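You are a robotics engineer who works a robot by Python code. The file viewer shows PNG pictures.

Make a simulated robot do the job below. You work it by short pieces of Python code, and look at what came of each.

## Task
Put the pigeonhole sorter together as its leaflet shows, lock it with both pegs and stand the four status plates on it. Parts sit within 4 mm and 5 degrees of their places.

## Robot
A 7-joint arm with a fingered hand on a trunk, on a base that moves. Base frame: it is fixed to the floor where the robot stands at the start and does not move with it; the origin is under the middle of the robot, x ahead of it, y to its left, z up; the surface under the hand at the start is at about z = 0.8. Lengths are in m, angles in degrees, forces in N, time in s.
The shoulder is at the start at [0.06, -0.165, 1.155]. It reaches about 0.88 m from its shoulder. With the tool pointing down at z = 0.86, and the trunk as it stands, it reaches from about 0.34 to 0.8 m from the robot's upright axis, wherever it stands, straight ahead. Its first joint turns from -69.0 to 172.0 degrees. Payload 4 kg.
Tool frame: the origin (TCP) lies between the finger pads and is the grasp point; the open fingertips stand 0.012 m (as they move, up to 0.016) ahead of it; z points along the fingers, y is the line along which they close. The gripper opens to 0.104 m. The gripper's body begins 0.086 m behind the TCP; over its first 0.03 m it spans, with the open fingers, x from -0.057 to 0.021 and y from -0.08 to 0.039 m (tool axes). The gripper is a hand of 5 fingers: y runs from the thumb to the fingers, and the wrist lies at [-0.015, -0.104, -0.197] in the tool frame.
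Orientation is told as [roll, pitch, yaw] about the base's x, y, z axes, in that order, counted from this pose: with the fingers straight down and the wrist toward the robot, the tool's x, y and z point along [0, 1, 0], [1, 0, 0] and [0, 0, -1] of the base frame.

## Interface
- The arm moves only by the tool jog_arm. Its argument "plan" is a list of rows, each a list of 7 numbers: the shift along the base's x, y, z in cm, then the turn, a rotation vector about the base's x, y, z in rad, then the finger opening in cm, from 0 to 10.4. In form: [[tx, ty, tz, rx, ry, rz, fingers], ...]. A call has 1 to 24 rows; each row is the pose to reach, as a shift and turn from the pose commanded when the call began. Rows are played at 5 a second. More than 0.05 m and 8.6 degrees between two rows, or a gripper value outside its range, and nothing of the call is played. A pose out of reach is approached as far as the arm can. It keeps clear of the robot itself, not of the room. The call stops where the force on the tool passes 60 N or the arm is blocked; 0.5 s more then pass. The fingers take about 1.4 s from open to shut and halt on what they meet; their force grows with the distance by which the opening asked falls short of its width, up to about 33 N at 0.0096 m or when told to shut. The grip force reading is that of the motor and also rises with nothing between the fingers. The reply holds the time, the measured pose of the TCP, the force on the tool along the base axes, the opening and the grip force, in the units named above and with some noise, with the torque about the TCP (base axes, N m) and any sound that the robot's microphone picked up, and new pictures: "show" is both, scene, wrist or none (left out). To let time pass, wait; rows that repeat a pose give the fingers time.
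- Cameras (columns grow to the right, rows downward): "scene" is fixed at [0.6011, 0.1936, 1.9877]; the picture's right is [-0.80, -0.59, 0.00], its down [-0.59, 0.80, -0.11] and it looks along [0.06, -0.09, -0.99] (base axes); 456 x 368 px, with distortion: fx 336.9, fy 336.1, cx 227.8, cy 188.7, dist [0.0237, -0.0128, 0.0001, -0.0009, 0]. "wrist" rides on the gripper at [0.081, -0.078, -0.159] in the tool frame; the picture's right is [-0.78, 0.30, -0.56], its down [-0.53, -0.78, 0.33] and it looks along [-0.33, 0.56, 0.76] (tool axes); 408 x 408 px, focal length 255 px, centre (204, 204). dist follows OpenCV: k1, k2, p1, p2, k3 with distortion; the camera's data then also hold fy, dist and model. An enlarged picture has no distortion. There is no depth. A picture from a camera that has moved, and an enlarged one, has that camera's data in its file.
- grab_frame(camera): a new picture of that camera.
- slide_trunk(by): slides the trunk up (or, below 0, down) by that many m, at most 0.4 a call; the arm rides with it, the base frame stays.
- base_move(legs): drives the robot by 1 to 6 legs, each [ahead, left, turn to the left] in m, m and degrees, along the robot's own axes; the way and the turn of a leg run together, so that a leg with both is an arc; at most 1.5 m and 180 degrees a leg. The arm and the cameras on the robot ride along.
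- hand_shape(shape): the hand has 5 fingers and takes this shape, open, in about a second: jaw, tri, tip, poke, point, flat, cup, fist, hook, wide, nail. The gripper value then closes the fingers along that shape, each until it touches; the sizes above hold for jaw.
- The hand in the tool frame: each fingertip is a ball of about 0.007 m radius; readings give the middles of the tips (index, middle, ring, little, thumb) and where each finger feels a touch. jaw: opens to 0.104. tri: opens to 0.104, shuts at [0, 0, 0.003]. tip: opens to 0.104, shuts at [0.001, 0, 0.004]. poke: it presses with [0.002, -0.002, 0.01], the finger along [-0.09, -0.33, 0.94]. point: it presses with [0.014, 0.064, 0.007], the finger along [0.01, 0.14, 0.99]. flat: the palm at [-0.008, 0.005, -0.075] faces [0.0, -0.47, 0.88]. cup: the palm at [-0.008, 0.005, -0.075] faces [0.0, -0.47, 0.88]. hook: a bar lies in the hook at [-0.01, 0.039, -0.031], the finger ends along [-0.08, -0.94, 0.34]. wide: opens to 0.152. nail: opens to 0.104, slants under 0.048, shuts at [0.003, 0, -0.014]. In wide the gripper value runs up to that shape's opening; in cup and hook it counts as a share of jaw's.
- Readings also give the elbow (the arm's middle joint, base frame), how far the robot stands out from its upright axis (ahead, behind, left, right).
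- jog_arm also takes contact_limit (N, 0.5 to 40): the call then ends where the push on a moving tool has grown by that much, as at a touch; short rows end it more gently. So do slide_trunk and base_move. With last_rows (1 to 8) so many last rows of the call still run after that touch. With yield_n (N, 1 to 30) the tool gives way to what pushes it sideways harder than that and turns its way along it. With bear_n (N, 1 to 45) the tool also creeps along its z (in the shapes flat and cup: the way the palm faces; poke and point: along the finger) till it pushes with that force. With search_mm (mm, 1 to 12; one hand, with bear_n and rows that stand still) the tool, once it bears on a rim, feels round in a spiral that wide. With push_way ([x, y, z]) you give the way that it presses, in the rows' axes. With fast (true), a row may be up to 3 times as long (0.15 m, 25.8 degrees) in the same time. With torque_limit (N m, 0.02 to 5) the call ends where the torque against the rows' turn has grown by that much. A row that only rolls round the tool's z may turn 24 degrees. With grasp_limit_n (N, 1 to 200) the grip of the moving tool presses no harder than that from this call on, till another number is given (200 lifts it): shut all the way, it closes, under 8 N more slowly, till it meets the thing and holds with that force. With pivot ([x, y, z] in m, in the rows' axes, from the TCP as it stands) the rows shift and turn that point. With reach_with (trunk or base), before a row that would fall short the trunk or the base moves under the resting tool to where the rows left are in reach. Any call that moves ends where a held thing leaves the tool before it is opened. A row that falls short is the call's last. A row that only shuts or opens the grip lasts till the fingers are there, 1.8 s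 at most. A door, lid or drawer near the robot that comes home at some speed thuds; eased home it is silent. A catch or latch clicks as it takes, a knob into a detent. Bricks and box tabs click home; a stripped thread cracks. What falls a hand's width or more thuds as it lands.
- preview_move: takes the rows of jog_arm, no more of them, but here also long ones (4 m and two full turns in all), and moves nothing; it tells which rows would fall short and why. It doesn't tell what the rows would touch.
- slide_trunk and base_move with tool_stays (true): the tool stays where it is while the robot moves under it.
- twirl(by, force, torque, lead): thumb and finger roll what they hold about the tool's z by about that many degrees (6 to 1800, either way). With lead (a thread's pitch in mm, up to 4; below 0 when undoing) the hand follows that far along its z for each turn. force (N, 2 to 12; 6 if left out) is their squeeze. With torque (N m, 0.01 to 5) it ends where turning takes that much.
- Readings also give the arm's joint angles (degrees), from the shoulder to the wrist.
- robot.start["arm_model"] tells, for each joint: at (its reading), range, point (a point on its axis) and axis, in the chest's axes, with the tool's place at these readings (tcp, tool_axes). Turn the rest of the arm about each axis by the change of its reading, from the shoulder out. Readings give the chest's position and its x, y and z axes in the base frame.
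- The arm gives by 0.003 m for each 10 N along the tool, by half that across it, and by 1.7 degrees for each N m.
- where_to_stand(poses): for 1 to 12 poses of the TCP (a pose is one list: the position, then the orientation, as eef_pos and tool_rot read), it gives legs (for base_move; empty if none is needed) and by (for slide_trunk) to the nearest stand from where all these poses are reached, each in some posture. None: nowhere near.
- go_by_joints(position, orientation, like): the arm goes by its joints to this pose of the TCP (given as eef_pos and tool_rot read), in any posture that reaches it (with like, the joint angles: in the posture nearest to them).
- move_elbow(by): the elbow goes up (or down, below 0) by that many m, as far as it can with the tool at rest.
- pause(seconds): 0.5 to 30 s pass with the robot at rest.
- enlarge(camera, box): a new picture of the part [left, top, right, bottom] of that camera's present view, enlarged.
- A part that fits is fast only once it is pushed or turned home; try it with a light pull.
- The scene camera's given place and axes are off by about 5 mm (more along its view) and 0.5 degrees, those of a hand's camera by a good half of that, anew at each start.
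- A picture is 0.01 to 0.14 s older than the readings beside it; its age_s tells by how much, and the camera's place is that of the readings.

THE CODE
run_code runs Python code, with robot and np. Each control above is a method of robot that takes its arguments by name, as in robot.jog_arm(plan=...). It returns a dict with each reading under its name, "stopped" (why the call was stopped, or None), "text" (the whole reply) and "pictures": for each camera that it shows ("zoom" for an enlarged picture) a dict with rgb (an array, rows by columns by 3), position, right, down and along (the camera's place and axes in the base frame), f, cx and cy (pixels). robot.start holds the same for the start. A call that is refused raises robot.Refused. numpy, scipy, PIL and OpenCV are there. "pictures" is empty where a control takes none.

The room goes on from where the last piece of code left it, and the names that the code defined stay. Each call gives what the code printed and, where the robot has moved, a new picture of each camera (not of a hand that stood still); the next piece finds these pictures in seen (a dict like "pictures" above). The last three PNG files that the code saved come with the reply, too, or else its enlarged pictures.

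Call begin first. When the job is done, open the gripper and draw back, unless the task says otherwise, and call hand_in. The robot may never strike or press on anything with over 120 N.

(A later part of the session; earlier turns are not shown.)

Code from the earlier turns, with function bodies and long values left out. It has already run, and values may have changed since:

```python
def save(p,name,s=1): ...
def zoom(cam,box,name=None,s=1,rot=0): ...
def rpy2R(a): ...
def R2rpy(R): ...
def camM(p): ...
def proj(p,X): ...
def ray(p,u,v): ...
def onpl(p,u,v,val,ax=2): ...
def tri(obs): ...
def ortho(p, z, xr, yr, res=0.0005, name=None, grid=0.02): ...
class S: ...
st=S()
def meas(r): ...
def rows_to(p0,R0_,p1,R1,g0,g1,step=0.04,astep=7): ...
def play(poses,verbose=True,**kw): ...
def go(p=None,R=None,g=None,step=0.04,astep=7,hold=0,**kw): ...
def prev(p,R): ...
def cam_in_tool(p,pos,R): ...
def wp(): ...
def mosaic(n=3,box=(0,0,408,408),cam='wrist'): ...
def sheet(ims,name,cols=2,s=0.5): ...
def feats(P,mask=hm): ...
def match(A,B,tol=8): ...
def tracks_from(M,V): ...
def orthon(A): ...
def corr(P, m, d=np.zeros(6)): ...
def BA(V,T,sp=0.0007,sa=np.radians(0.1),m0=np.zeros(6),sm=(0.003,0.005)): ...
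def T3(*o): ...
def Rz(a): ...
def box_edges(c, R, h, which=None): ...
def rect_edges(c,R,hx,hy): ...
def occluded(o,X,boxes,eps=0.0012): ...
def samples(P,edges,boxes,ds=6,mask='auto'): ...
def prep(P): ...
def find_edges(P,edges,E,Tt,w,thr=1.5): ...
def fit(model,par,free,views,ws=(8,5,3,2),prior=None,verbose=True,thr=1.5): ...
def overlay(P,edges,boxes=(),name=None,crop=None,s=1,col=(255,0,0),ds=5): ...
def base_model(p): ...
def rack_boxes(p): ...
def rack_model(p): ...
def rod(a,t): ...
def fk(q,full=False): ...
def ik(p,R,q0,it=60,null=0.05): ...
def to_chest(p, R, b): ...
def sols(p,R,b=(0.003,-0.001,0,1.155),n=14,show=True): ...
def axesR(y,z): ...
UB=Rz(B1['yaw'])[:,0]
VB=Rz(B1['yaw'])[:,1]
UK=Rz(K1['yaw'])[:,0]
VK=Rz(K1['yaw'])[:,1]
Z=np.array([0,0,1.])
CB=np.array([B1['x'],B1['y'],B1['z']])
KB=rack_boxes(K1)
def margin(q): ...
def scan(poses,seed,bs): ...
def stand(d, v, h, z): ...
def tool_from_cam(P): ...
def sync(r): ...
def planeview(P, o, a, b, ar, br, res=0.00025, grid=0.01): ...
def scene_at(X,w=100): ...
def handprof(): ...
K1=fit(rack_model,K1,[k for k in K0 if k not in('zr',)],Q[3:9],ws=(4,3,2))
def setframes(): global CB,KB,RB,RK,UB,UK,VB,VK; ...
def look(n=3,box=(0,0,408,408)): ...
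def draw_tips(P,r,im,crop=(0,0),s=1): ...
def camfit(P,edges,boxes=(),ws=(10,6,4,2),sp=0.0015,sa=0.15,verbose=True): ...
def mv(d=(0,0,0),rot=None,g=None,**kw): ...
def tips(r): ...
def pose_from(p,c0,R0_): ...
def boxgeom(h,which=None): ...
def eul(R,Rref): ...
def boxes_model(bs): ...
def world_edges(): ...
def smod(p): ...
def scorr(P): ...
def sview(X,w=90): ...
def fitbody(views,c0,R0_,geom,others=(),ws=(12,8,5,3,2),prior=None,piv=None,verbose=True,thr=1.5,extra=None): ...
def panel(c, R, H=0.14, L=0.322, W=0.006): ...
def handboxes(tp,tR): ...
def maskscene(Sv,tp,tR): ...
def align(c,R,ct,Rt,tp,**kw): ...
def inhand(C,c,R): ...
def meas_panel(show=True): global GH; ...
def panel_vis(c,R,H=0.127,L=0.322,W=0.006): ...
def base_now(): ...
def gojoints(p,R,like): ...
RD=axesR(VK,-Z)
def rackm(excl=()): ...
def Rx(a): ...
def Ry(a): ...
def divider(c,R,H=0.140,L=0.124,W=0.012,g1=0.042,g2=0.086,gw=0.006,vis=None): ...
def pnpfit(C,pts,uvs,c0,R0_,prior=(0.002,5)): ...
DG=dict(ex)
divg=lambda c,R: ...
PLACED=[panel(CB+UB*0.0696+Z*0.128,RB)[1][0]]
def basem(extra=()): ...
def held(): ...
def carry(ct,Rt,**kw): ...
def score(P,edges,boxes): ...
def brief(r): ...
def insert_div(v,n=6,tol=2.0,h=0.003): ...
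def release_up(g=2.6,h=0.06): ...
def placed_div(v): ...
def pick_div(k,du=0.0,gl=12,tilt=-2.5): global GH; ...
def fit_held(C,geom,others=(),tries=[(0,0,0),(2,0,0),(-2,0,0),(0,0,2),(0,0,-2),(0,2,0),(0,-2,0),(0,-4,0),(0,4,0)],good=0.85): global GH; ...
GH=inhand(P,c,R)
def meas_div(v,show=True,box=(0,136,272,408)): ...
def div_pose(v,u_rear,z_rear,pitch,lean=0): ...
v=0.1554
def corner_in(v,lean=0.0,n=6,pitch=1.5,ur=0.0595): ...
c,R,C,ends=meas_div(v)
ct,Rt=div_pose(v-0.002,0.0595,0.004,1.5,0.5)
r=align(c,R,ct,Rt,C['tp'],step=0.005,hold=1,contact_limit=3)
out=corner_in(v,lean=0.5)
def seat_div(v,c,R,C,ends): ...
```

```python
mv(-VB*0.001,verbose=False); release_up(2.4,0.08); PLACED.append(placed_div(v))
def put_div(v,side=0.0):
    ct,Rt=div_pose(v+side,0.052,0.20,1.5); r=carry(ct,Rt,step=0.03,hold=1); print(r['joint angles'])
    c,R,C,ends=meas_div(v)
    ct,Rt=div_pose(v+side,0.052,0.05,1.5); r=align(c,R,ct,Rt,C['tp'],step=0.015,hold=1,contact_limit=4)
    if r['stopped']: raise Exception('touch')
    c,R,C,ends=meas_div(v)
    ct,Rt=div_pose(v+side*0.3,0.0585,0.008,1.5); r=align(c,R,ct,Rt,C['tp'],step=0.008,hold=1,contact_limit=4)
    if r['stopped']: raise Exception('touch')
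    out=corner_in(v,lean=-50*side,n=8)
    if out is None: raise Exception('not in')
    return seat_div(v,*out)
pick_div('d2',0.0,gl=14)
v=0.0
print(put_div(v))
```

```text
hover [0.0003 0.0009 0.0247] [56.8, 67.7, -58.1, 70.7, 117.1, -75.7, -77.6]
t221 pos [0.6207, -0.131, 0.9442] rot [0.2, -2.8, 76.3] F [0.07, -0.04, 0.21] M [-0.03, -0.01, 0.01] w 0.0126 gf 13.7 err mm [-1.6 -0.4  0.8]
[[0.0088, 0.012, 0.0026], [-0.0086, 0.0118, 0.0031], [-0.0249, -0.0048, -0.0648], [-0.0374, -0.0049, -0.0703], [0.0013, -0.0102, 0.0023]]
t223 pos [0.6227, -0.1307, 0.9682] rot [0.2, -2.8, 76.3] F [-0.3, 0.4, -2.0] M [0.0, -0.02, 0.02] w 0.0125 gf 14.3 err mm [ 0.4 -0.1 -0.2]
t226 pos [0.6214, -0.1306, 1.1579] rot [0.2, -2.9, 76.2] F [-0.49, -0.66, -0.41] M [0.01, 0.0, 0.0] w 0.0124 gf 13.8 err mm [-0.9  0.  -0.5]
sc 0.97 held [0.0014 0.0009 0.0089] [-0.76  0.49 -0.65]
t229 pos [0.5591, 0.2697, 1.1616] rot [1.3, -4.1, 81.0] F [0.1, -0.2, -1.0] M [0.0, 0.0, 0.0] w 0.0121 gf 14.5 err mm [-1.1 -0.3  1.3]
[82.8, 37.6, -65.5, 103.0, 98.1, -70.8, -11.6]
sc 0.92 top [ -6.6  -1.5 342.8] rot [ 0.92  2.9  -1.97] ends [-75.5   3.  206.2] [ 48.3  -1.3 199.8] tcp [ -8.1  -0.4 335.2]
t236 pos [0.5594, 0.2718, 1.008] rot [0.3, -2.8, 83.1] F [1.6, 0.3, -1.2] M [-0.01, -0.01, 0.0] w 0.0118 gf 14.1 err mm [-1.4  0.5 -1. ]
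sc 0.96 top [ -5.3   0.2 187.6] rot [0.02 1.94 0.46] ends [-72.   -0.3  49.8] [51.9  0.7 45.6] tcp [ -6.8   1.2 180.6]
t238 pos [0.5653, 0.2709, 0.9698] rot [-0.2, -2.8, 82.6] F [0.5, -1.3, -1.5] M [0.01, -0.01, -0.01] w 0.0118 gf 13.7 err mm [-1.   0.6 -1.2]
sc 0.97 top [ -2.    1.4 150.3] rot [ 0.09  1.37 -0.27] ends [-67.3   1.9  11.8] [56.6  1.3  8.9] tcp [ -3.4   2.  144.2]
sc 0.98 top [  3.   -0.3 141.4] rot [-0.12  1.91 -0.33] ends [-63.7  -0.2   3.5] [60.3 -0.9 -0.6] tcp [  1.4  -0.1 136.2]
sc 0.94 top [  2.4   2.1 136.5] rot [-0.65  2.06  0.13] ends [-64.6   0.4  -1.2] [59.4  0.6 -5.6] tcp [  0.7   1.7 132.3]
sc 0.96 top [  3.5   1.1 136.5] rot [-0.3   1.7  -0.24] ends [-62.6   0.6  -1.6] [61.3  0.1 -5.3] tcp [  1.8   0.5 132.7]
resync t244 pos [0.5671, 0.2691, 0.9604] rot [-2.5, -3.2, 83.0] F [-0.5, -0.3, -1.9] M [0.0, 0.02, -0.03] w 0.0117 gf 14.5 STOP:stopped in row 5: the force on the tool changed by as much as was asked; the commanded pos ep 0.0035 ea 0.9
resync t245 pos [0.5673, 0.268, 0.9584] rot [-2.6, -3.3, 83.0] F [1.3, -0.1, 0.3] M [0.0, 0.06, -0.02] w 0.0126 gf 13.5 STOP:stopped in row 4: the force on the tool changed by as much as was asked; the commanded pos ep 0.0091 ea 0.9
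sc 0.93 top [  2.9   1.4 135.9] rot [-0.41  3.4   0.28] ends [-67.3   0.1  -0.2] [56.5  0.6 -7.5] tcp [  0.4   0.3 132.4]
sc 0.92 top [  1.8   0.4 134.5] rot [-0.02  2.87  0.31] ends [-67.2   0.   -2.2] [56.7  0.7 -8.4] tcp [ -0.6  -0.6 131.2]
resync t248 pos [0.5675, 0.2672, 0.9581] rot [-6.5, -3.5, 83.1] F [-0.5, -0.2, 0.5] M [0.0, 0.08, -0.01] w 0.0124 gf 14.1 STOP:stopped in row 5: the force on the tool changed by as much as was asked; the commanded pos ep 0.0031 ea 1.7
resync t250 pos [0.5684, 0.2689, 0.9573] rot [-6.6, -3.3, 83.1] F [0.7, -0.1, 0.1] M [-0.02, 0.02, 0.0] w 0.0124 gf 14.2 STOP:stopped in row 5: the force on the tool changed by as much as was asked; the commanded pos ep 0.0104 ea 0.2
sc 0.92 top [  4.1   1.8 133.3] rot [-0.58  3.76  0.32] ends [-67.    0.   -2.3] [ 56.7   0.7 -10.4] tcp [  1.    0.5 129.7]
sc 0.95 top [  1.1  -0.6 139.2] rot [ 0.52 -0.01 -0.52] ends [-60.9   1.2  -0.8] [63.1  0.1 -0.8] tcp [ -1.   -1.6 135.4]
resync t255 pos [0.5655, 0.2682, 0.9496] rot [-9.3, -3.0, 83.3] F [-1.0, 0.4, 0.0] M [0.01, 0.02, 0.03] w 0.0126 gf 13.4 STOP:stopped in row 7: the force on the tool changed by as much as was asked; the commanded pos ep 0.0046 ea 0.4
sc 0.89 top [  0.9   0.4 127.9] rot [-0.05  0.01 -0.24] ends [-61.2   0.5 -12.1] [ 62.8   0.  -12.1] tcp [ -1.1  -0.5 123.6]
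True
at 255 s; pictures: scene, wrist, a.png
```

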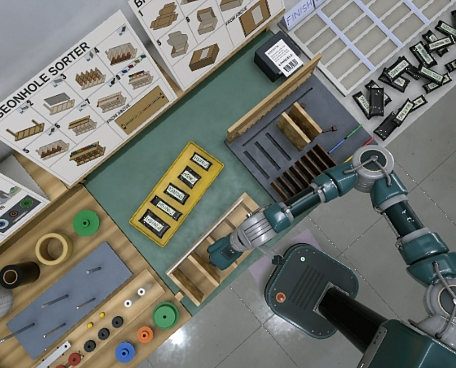

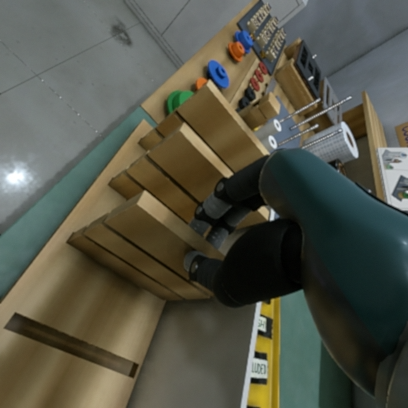

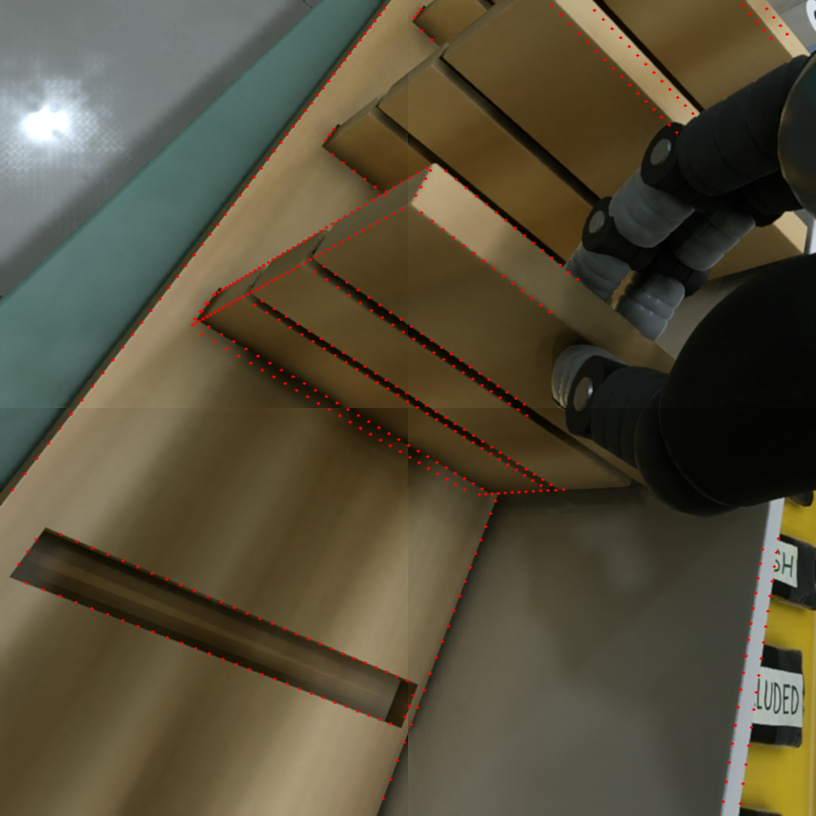

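```python
def seat_div(v,c,R,C,ends):
    for i in range(7):
        if ends[:,2].max()<-11: return True
        if ends[0,0]<-62.3 and ends[0,2]>-4:
            ct,Rt=div_pose(v,0.0635,-0.0022,1.2,eul(R,RB)[0]*0.5); align(c,R,ct,Rt,C['tp'],step=0.001,astep=0.5,hold=1,contact_limit=5,verbose=False)
        else:
            ct,Rt=div_pose(v,0.063,min(-0.004,ends[:,2].mean()/1000-0.002),0.3); r=align(c,R,ct,Rt,C['tp'],step=0.001,astep=0.5,contact_limit=4,verbose=False)
            if not r['stopped']: r=mv(-Z*0.012,step=0.002,hold=1,contact_limit=5)
        c,R,C,ends=meas_div(v)
    return ends[:,2].max()<-11
release_up(2.6,0.08); PLACED.append(placed_div(v))
pick_div('d3',0.0,gl=15)
v=-0.0777
print(put_div(v))
```

```text
hover [0.0007 0.0011 0.025 ] [56.7, 69.8, -57.3, 65.2, 118.8, -80.0, -84.4]
t271 pos [0.611, -0.1797, 0.9415] rot [-0.4, -2.6, 76.7] F [0.07, 0.26, -0.01] M [0.04, 0.0, -0.05] w 0.0061 gf 15.4 err mm [ 0.5 -0.3 -1.7]
[[0.0102, 0.0095, 0.0036], [-0.009, 0.0108, 0.0047], [-0.0247, -0.0058, -0.0646], [-0.0368, -0.0052, -0.0703], [0.0001, -0.0107, 0.0021]]
t273 pos [0.6114, -0.1791, 0.9692] rot [-0.5, -2.5, 76.8] F [-0.3, 0.1, -1.4] M [-0.04, 0.01, 0.03] w 0.0063 gf 14.9 err mm [0.9 0.3 1. ]
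t275 pos [0.6133, -0.1809, 1.1592] rot [-0.4, -2.6, 76.8] F [-0.99, -0.13, -0.99] M [0.0, 0.04, 0.03] w 0.0053 gf 14.7 err mm [ 2.8 -1.5  1. ]
sc 0.96 held [0.0004 0.0003 0.0098] [0.01 0.36 2.47]
t279 pos [0.5499, 0.1917, 1.1575] rot [0.6, -2.3, 78.8] F [0.0, -0.4, -0.6] M [0.01, -0.01, 0.03] w 0.0060 gf 15.3 err mm [ 0.1 -1.8 -1.9]
[79.4, 48.6, -60.9, 108.9, 100.4, -74.3, -14.6]
sc 0.96 top [ -4.5  -1.4 339.8] rot [ 0.51  1.44 -0.58] ends [-70.    0.4 201.4] [ 54.   -0.8 198.3] tcp [ -5.4  -1.5 329.9]
t285 pos [0.549, 0.1956, 1.0105] rot [0.3, -2.0, 79.2] F [-0.8, -0.6, -0.9] M [-0.02, 0.0, 0.03] w 0.0060 gf 14.9 err mm [ 0.8  0.5 -0.7]
sc 0.94 top [ -6.4   2.4 192.6] rot [ 0.2   1.02 -0.19] ends [-70.9   3.1  53.7] [53.1  2.7 51.5] tcp [ -7.3   2.2 182.8]
t288 pos [0.5551, 0.1907, 0.9666] rot [0.8, -1.5, 79.4] F [-0.3, -0.8, -0.9] M [-0.02, -0.02, 0.0] w 0.0060 gf 15.1 err mm [ 0.8 -1.1 -1.6]
sc 0.97 top [ -0.2  -1.3 149.1] rot [0.01 1.4  0.01] ends [-65.6  -1.2  10.7] [58.4 -1.2  7.7] tcp [ -1.2  -1.5 139.4]
sc 0.96 top [  1.    0.3 144.5] rot [-0.13  1.58 -0.03] ends [-64.9   0.    6.2] [59.1 -0.   2.8] tcp [ -0.    0.2 134.4]
sc 0.95 top [  2.6   0.7 137.8] rot [-0.5   1.87  0.77] ends [-63.9  -1.4  -0.1] [60.   0.3 -4.2] tcp [  1.6   0.4 127.9]
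sc 0.96 top [  3.2   0.2 138.3] rot [-0.12  1.78 -0.26] ends [-63.1   0.2   0.3] [60.8 -0.3 -3.6] tcp [  2.2  -0.  128.2]
sc 0.97 top [  5.8  -0.2 140.3] rot [-0.59  1.34 -0.12] ends [-59.4  -1.5   1.8] [64.5 -1.7 -1.1] tcp [  4.9  -0.4 129.9]
resync t296 pos [0.5568, 0.1926, 0.9444] rot [-1.1, -2.6, 79.4] F [0.0, -0.6, 0.8] M [-0.01, 0.01, 0.01] w 0.0053 gf 15.4 STOP:stopped in row 7: the force on the tool changed by as much as was asked; the commanded pos ep 0.0027 ea 0.2
sc 0.89 top [  1.    0.9 126.3] rot [-0.39 -0.04  0.27] ends [-60.9  -0.4 -13.7] [ 63.1   0.2 -13.6] tcp [  0.8   0.6 116.1]
True
at 296 s; pictures: scene, wrist, a.png
```

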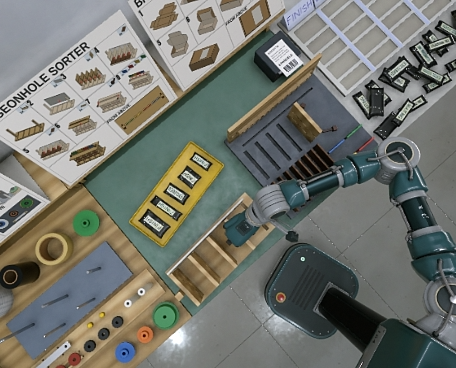

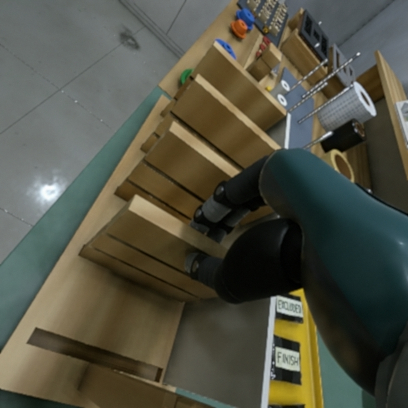

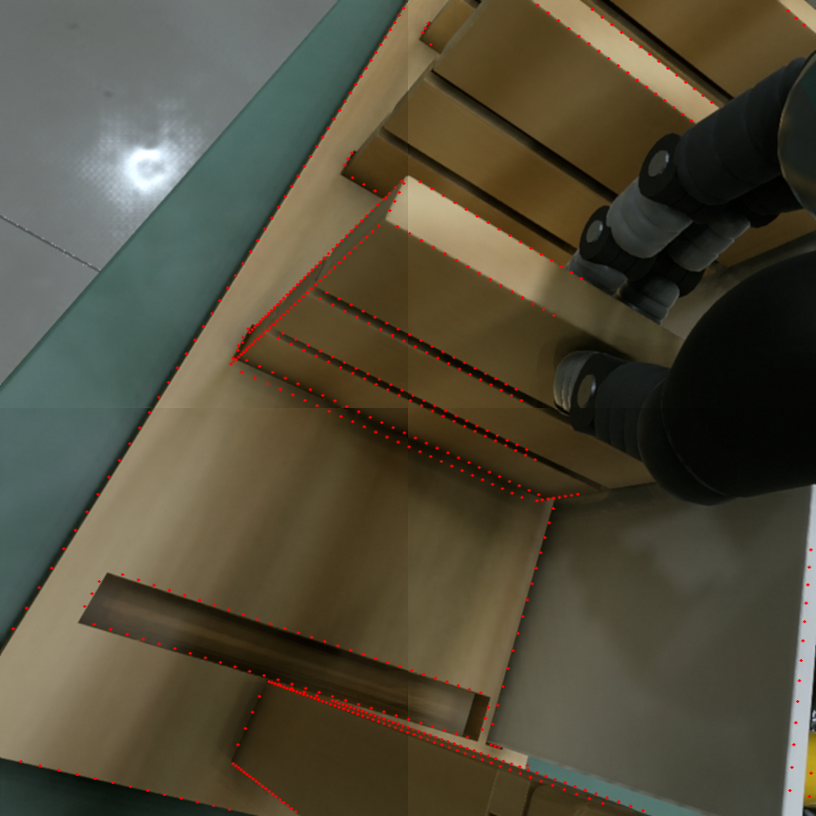

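```python
release_up(2.6,0.08); PLACED.append(placed_div(v))
pick_div('d4',0.038,gl=16)
v=-0.1554
ct,Rt=div_pose(v+0.010,0.054,0.20,1.0); r=carry(ct,Rt,step=0.03,hold=1); print(r['joint angles'])
c,R,C,ends=meas_div(v)
ct,Rt=div_pose(v+0.010,0.054,0.06,1.0); r=align(c,R,ct,Rt,C['tp'],step=0.015,hold=2,contact_limit=4); print(r['joint angles'])
c,R,C,ends=meas_div(v)
```

```text
hover [0.0011 0.0011 0.0245] [64.1, 61.0, -56.5, 41.0, 113.2, -91.0, -95.7]
t311 pos [0.6368, -0.237, 0.9434] rot [-0.2, -2.4, 76.8] F [0.2, -0.06, 0.72] M [-0.01, -0.02, 0.02] w 0.0122 gf 16.1 err mm [ 1.  -0.5 -0.3]
[[0.0082, 0.0115, 0.0031], [-0.0093, 0.0121, 0.0032], [-0.0248, -0.0054, -0.0647], [-0.0362, -0.0061, -0.0698], [0.0007, -0.0111, 0.0021]]
t312 pos [0.6346, -0.2373, 0.9684] rot [-0.2, -2.4, 76.8] F [0.7, 0.5, -1.2] M [0.01, 0.02, -0.03] w 0.0117 gf 15.9 err mm [-1.2 -0.8 -0.3]
resync t313 pos [0.6356, -0.2381, 0.989] rot [-0.1, -2.5, 76.9] F [0.6, 0.0, -1.3] M [0.01, 0.01, -0.02] w 0.0072 gf 15.7 STOP:stopped in row 3: the held thing left the tool; the commanded pose is now the measured one ep 0.1697 ea 0.1
sc 0.43 held [-0.038  -0.0023  0.009 ] [ 1.55 -0.87  1.69]
t318 pos [0.5797, 0.1241, 1.1574] rot [1.4, -0.8, 79.7] F [0.7, -0.6, -0.3] M [-0.01, 0.02, -0.02] w 0.0001 gf 16.1 err mm [ 1.   2.2 -1. ]
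[76.6, 52.2, -55.0, 100.8, 104.5, -82.3, -26.2]
sc 0.38 top [ -2.   11.5 341.9] rot [1.51 5.51 1.81] ends [-77.1  12.9 208.5] [ 46.2  17.  196.7] tcp [ 33.6  14.2 329. ]
t324 pos [0.5761, 0.1206, 1.0198] rot [-3.0, 1.0, 77.8] F [0.31, 0.07, 0.37] M [-0.02, 0.02, -0.03] w 0.0001 gf 16.2 err mm [ 0.4  1.2 -0.5]
[62.5, 56.7, -61.2, 107.5, 91.6, -65.9, -29.7]
sc 0.31 top [ -4.6   8.2 202.3] rot [0.93 2.1  0.75] ends [-71.7   9.5  64.6] [52.2 11.2 60.1] tcp [ 30.8  10.7 191.7]
at 324 s; pictures: scene, wrist, a.png
```

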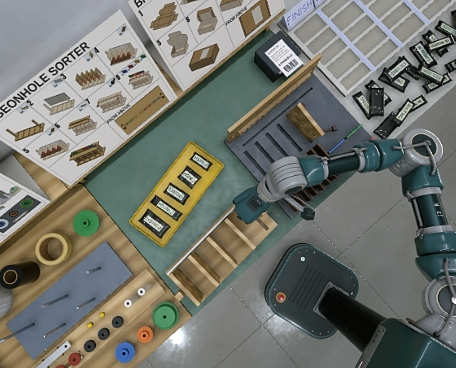

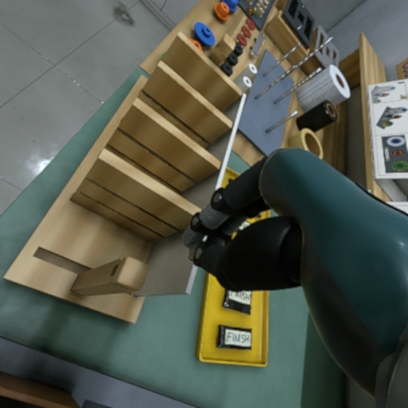

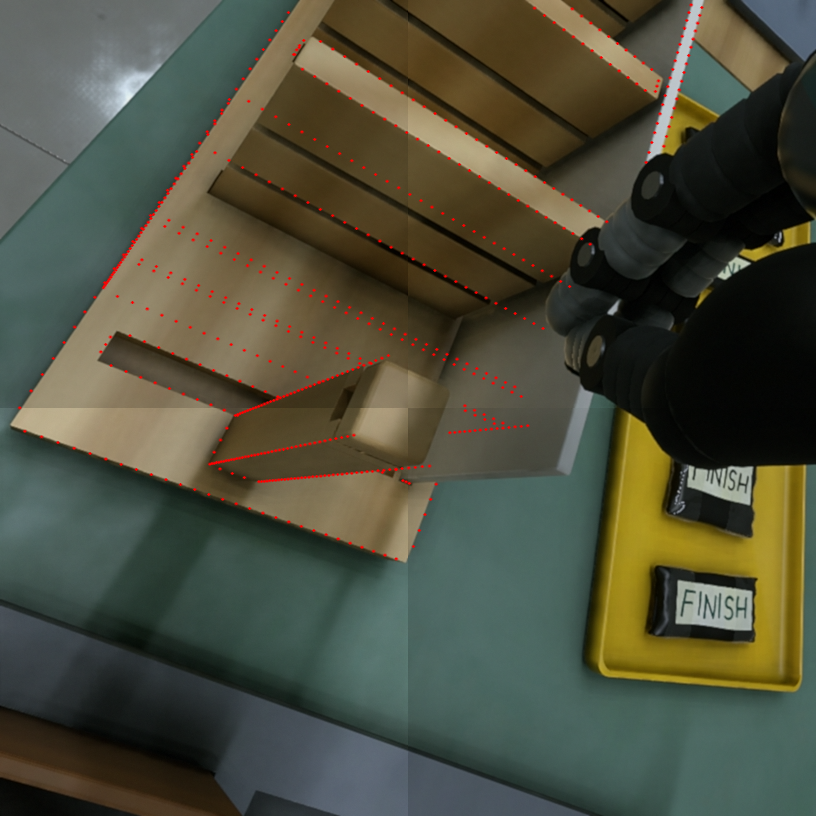

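```python
_play=play
def play(poses,verbose=True,**kw):
    r=_play(poses,verbose,**kw)
    if r['stopped'] and 'left the tool' in r['stopped'] and not globals().get('NOEXC'): raise Exception('held thing left the tool')
    return r
r=mv(Z*0.1)
save(sview(KB['d4'][0],70),'a.png',2)
r=go([0.56,-0.27,1.14],RD,hold=2); print(r['joint angles'])
P=look(3); overlay(P,*boxes_model([KB['d4']]),name='b.png');
```

```text
t325 pos [0.5751, 0.1231, 1.1195] rot [-3.0, 1.0, 77.7] F [0.3, -0.2, -0.5] M [0.04, -0.01, 0.01] w 0.0001 gf 15.9 err mm [-0.6  3.7 -0.8]
t328 pos [0.5606, -0.2683, 1.1371] rot [-0.2, 0.2, 76.9] F [0.02, -1.31, -0.4] M [0.01, 0.01, 0.0] w 0.0001 gf 16.3 err mm [ 0.6  1.7 -2.9]
[69.2, 75.8, -45.1, 60.4, 111.2, -105.8, -80.6]
at 328 s; pictures: scene, wrist, a.png, b.png
```

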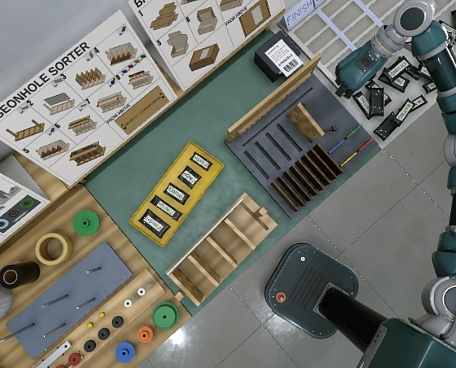

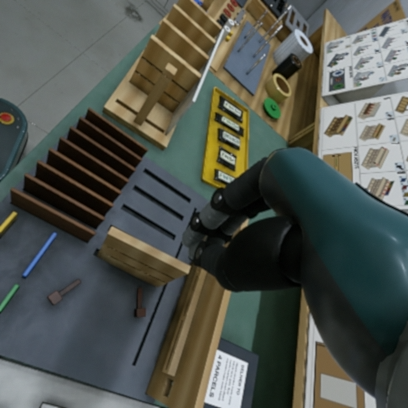

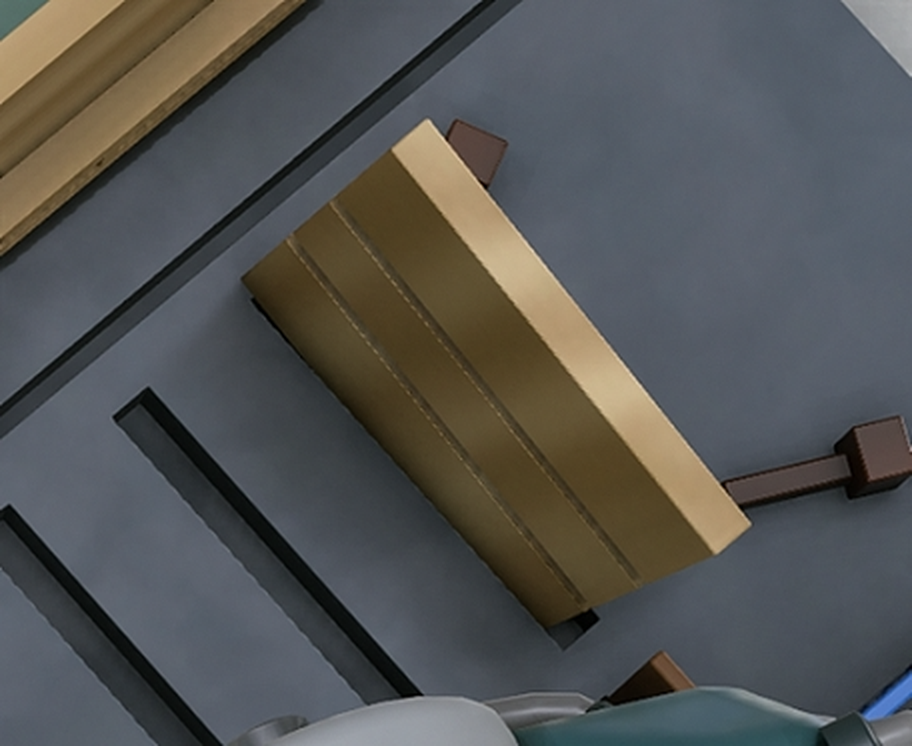

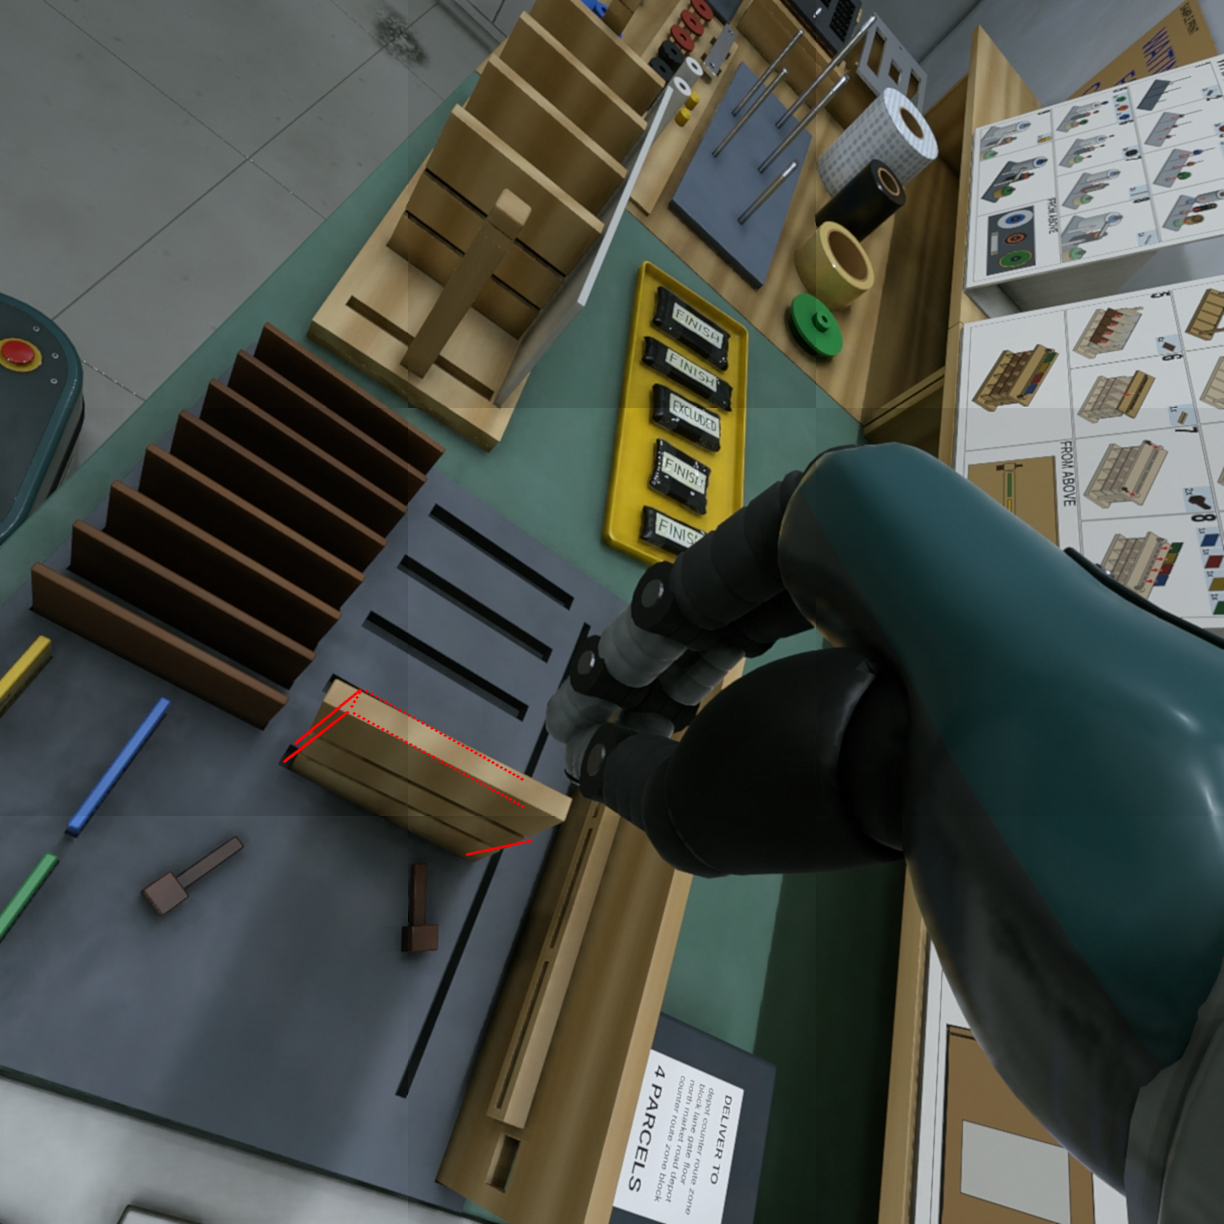

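```python
Sv=sview(KB['d4'][0],70)
C=camfit(P,*rackm())
pd=np.array([*KB['d4'][0][:2],K1['dz']])
X1,_=tri([(C,336,679),(Sv,714/2,554/2)]); X2,_=tri([(C,566,818),(Sv,428/2,119/2)]); print((X1-pd)@RK,(X2-pd)@RK,_)
ux=(X2-X1); ux=ux+VK*0.012; ux/=np.linalg.norm(ux); print(ux@RK)
vy=np.cross(Z,ux); vy/=np.linalg.norm(vy); R=np.array([ux,vy,np.cross(ux,vy)]).T
c,R=fitbody([C,Sv],(X1+X2)/2,R,lambda c,R:divider(c,R,**DG,vis=lambda k:k[2]>=0))
print((c-pd)@RK,eul(R,RK)); sheet([overlay(C,*divg(c,R),crop=(200,600,656,973)),overlay(Sv,*divg(c,R))],'a.png',s=1.6)
```

```text
n 979 med 0.22 x=-0.0009(0.0008) y=-0.0009(0.0005) z=-0.0005(0.0002) a=-0.1109(0.0570) b=0.0229(0.0964) c=-0.0117(0.0297)
[-0.0728  0.0065 -0.0016] [ 0.0497 -0.0051  0.0178] [array([0.3541, 0.3575]), array([0.1336, 0.5742])]
[0.9876 0.0033 0.1568]
n 617 med 0.19 x=-0.0001(0.0002) y=-0.0006(0.0001) z=-0.0009(0.0002) a=0.2105(0.0910) b=1.1768(0.1519) c=-0.6486(0.0892)
[-0.0116  0.0002  0.0072] [-0.1  -7.83 -0.45]
at 328 s; pictures: a.png
```

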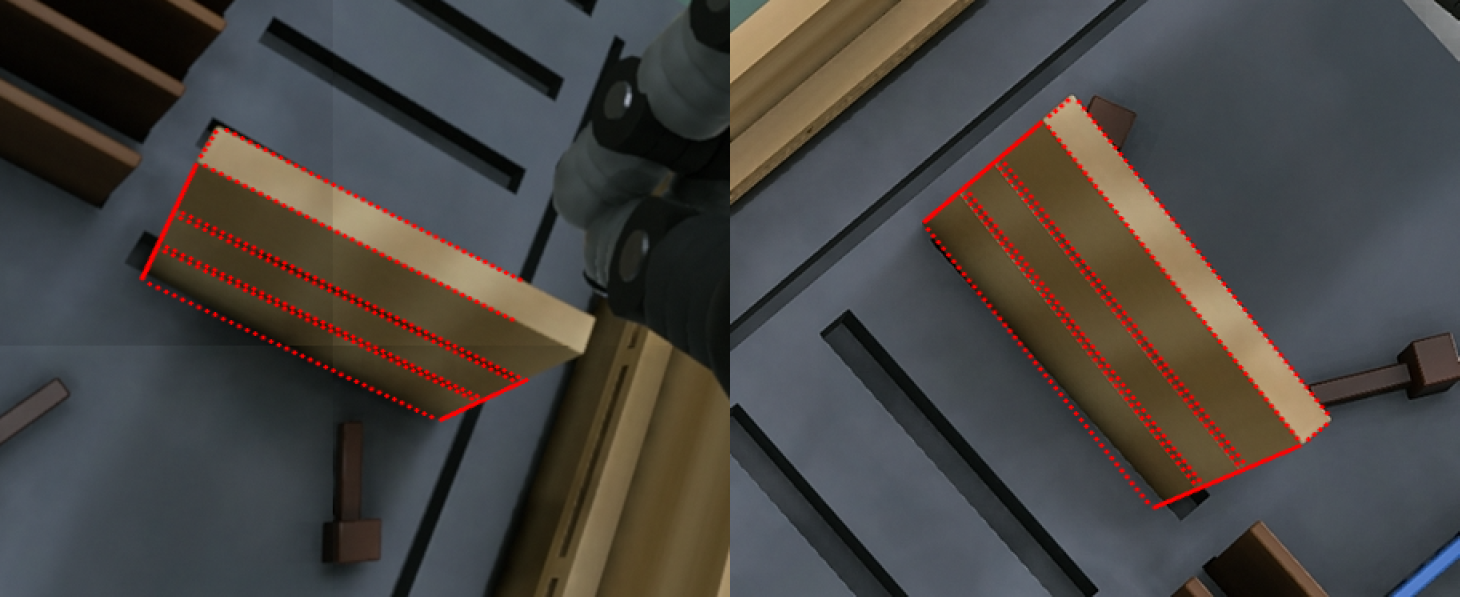

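```python
cD,RDv=c,R
Rg=axesR(RDv[:,1],-RDv[:,2])@Rx(-2.5); pg=cD+RDv@np.array([0.037,0,-0.018])
r=go(pg+Z*0.10,Rg,g=2.6,hold=3); r=go(pg+Z*0.04,hold=2,step=0.02); print(r['joint angles'])
P=look(3,(0,136,272,408)); e,b=rackm(); C=camfit(P,e+divg(cD,RDv)[0],b+divg(cD,RDv)[1]); d=C['tp']-pg; print(d@RK)
go(st.p-d+Z*0.03,hold=1)
r=mv(-Z*0.03,step=0.005,contact_limit=2.5,hold=1)
if not r['stopped']:
    mv(g=1.7,hold=1,verbose=False); r=mv(g=0,hold=5,grasp_limit_n=18); print(r['fingertips'])
    GH=(Rg.T@(cD-pg),Rg.T@RDv)
    r=mv(Z*0.025,step=0.003,hold=1,contact_limit=10); print(r['fingertips'])
    P=look(3,(0,136,272,408)); c,R=fit_held(P,divg); print('held',(c-P['tp'])@RK,eul(R,RK)); overlay(P,*divg(c,R),name='a.png',ds=12)
```

```text
t330 pos [0.6282, -0.2331, 1.0483] rot [-7.9, -2.1, 76.9] F [0.2, 0.14, -0.1] M [-0.01, 0.02, 0.02] w 0.0271 gf 0.0 err mm [1.3 0.4 0.7]
t331 pos [0.6269, -0.2304, 0.9869] rot [-7.9, -2.1, 77.0] F [-0.2, -0.43, -0.07] M [0.0, -0.03, 0.01] w 0.0271 gf 0.2 err mm [-0.   3.1 -0.7]
[55.0, 70.1, -51.4, 58.5, 116.8, -80.7, -93.8]
n 882 med 0.31 x=0.0001(0.0003) y=-0.0011(0.0002) z=0.0001(0.0001) a=-0.1248(0.0492) b=-0.1935(0.0559) c=-0.1004(0.0363)
[-0.      0.0039  0.0394]
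t332 pos [0.6265, -0.235, 0.9773] rot [-8.0, -2.1, 77.0] F [-0.1, -0.5, 0.3] M [-0.05, -0.01, 0.0] w 0.0271 gf 0.0 err mm [ 0.5  2.3 -0.9]
t333 pos [0.625, -0.2352, 0.9479] rot [-8.0, -2.1, 77.0] F [1.4, -0.5, 0.2] M [0.0, -0.04, 0.01] w 0.0271 gf 0.0 err mm [-1.   2.1 -0.3]
t336 pos [0.6253, -0.2348, 0.9475] rot [-7.9, -2.1, 77.0] F [-0.16, 0.1, 0.09] M [0.0, 0.0, 0.0] w 0.0060 gf 17.8 err mm [-0.7  2.5 -0.7]
[[0.0084, 0.0098, 0.004], [-0.0101, 0.0101, 0.0036], [-0.0245, -0.0062, -0.0624], [-0.036, -0.0073, -0.068], [0.0007, -0.0119, 0.003]]
t338 pos [0.6267, -0.2355, 0.972] rot [-8.0, -2.1, 77.1] F [-0.4, -0.9, -1.8] M [0.01, -0.02, 0.01] w 0.0060 gf 17.4 err mm [ 0.7  1.8 -1.2]
[[0.0084, 0.0098, 0.004], [-0.0101, 0.0101, 0.0036], [-0.0248, -0.0049, -0.0654], [-0.0376, -0.0062, -0.0702], [0.0007, -0.0119, 0.003]]
sc 0.26 held [-0.0369 -0.0009  0.0132] [-1.67 -6.47  0.01]
at 338 s; pictures: scene, wrist, a.png
```

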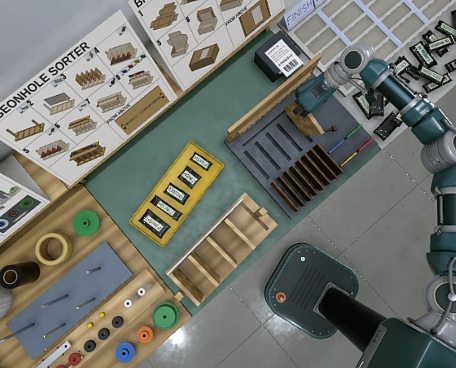

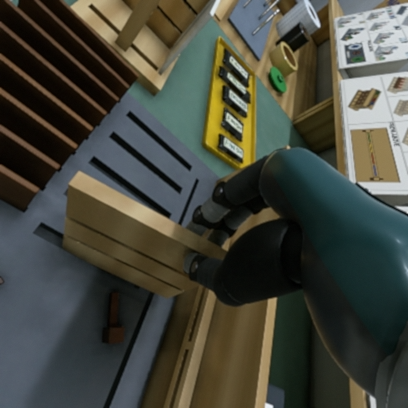

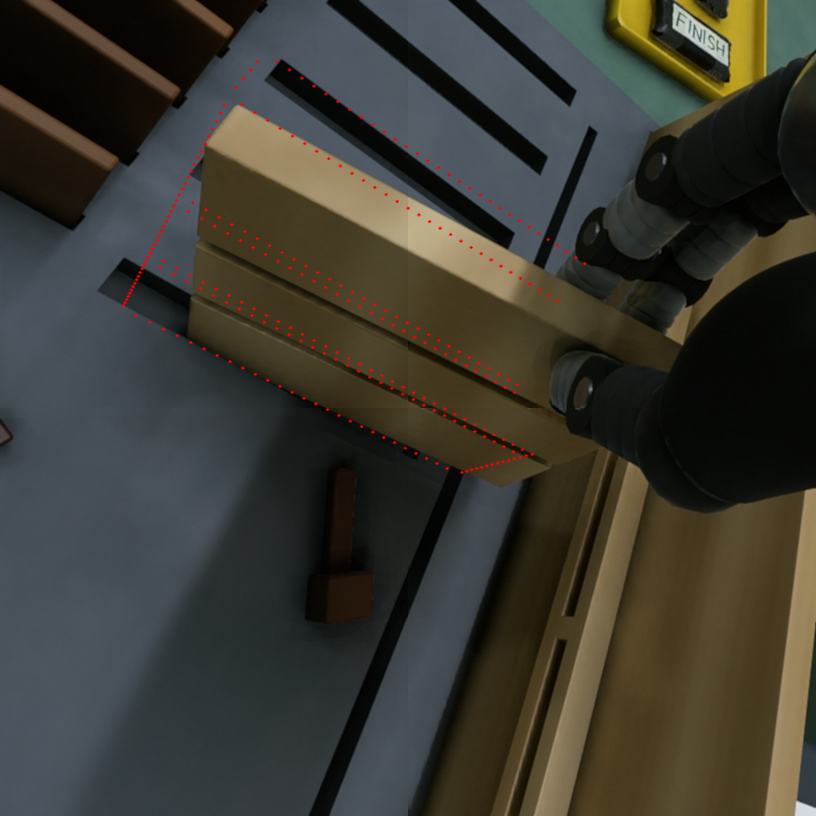

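```python
c,R=P['tp']+P['tR']@GH[0],P['tR']@GH[1]
c,R=pnpfit(P,[(-0.062,0.006,0),(-0.062,-0.006,0),(-0.062,-0.006,-0.14),(0.062,-0.006,-0.14)],[(240,104),(205,145),(188,337),(500,487)],c,R,prior=(0.005,8))
GH=inhand(P,c,R)
c,R=fit_held(P,divg); print('held',(c-P['tp'])@RK,eul(R,RK),'pinch in divider frame',(P['tp']-c)@R, 'front bottom z',(c+R@[-0.062,0,-0.14])[2])
overlay(P,*divg(c,R),name='a.png',ds=12); print(st.last['touch'])
```

```text
[ 0.1 -0.2  0.   0.2 -0.6 -0.3  0.7  0.2  0.1 -0.5 -2.2  0.1 -1.1 -0.1]
sc 0.98 held [-0.0364 -0.0012  0.0005] [  0.15 -15.49  -0.77] pinch in divider frame [ 0.0349  0.0017 -0.0102] front bottom z 0.8233722742712214
[[0.0093, 0.0049, 0.004], [-0.0109, 0.0057, 0.0026], None, None, [-0.0002, -0.007, 0.0032]]
at 338 s; pictures: a.png
```

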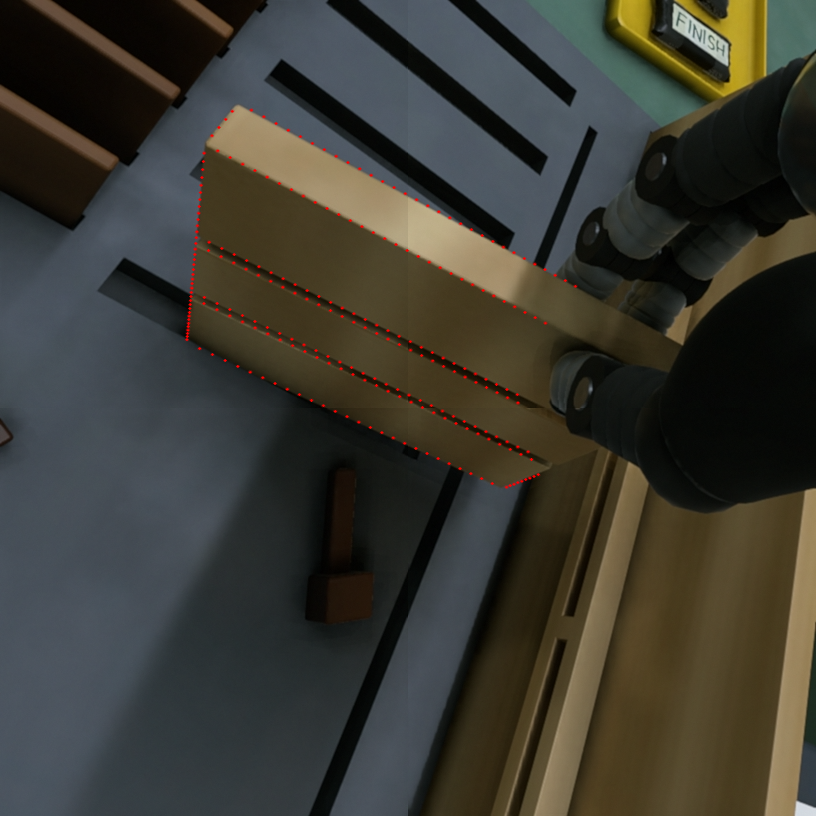

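```python
OK4=np.array([*KB['d4'][0][:2],0.8252])
def meas_rack(show=True):
    P=look(3,(0,136,272,408)); c0=P['tp']+P['tR']@GH[0]; R0_=P['tR']@GH[1]
    e,b=rackm()
    for k in ('d0','d1','d2','d3'): e=e+rect_edges(np.array([*KB[k][0][:2],0.8252]),RK,0.0626,0.0063)
    C=camfit(P,e,b+divg(c0,R0_)[1],verbose=False)
    c,R=fit_held(C,divg,b); o=OK4
    ends=np.array([((c-R[:,2]*0.14+s*R[:,0]*0.062-o)@RK*1000) for s in (-1,1)])
    print('top',((c-o)@RK*1000).round(1),'rot',eul(R,RK),'ends',ends[0].round(1),ends[1].round(1),'pinch',((C['tp']-c)@R*1000).round(1))
    overlay(C,e+divg(c,R)[0],b+divg(c,R)[1],name='a.png',ds=12)
    return c,R,C,ends
def rack_pose(uf,zf,pitch):
    R=RK@Ry(pitch); f=OK4+UK*uf+Z*zf; return f+R[:,0]*0.062+R[:,2]*0.14,R
c,R,C,ends=meas_rack()
r=align(c,R,*rack_pose(-0.055,-0.005,-7),C['tp'],step=0.003,astep=1,contact_limit=4,hold=1)
c,R,C,ends=meas_rack()
```

```text
sc 0.97 top [ -9.5  -0.8 147.6] rot [ -0.37 -15.48  -0.88] ends [-31.9  -1.1  -3.9] [87.5 -2.9 29.2] pinch [35.3  1.1 -9. ]
t341 pos [0.626, -0.2333, 0.9612] rot [0.4, -2.7, 77.1] F [-0.2, 0.0, -0.6] M [0.0, -0.01, 0.02] w 0.0060 gf 17.8 err mm [ 0.9  2.3 -0.5]
sc 0.96 top [-10.    0.5 139.1] rot [ 0.01 -7.71  0.8 ] ends [-52.6  -0.2  -7.9] [70.2  1.6  8.7] pinch [35.5  0.8 -8.2]
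at 341 s; pictures: scene, wrist, a.png
```

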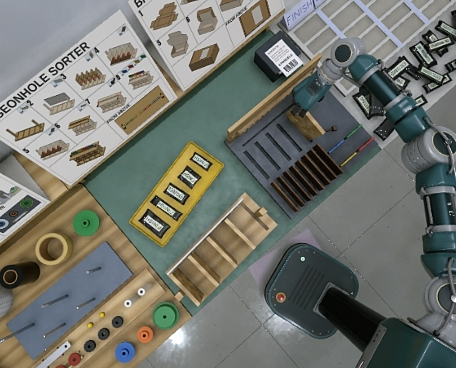

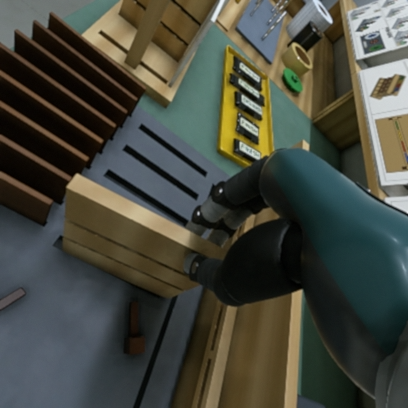

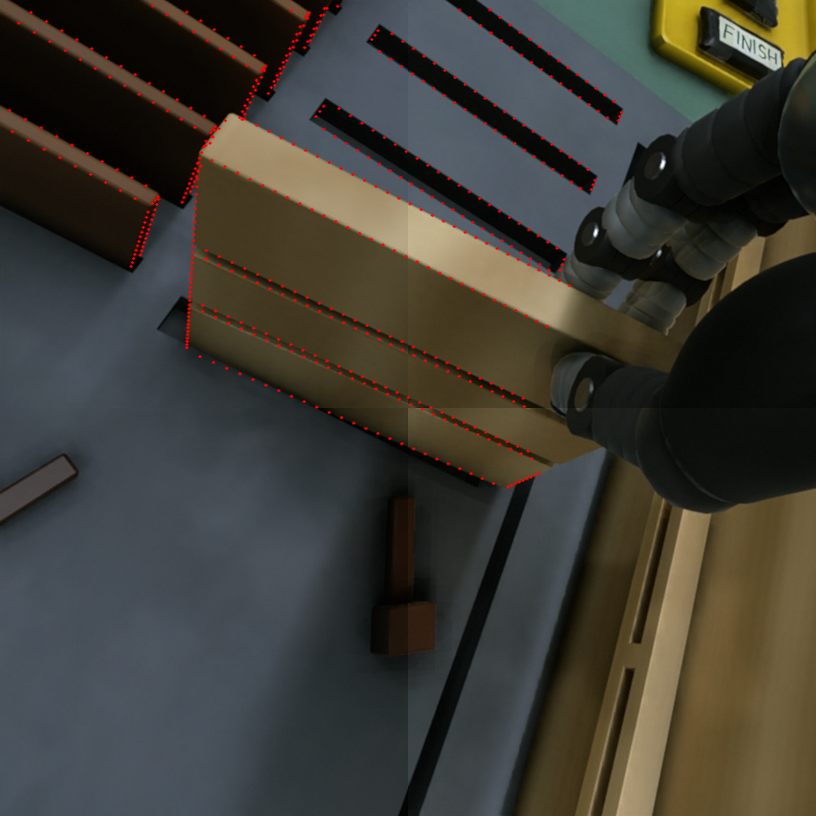

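```python
r=align(c,R,*rack_pose(-0.0625,-0.004,-2),C['tp'],step=0.002,astep=1,contact_limit=4,hold=1)
c,R,C,ends=meas_rack()
r=align(c,R,*rack_pose(-0.0628,-0.005,0),C['tp'],step=0.002,astep=1,contact_limit=4)
r=mv(-Z*0.010,step=0.002,contact_limit=4,hold=1)
c,R,C,ends=meas_rack()
```

```text
t343 pos [0.6306, -0.2361, 0.9575] rot [6.1, -2.6, 76.4] F [0.2, 0.0, -0.5] M [0.02, -0.05, -0.01] w 0.0060 gf 17.8 err mm [1.8 1.4 0.4]
sc 0.99 top [ -5.6  -0.8 137.7] rot [ 0.4  -2.41  0.25] ends [-61.6  -0.   -4.8] [62.2  0.5  0.4] pinch [35.7  0.6 -7.8]
t344 pos [0.6348, -0.2384, 0.9535] rot [8.5, -2.3, 75.9] F [-0.2, 0.0, -2.2] M [0.02, 0.01, 0.03] w 0.0060 gf 17.0 err mm [ 1.5 -0.4  0.6]
t346 pos [0.6328, -0.2373, 0.943] rot [8.5, -2.3, 75.9] F [0.3, -0.3, 0.8] M [0.0, -0.03, 0.01] w 0.0061 gf 18.0 err mm [-0.5  0.7  0.1]
sc 0.89 top [ -0.7  -0.5 125.6] rot [ 0.12 -0.06 -0.1 ] ends [-62.6  -0.1 -14.5] [ 61.4  -0.3 -14.4] pinch [35.   0.4 -7.5]
at 346 s; pictures: scene, wrist, a.png
```

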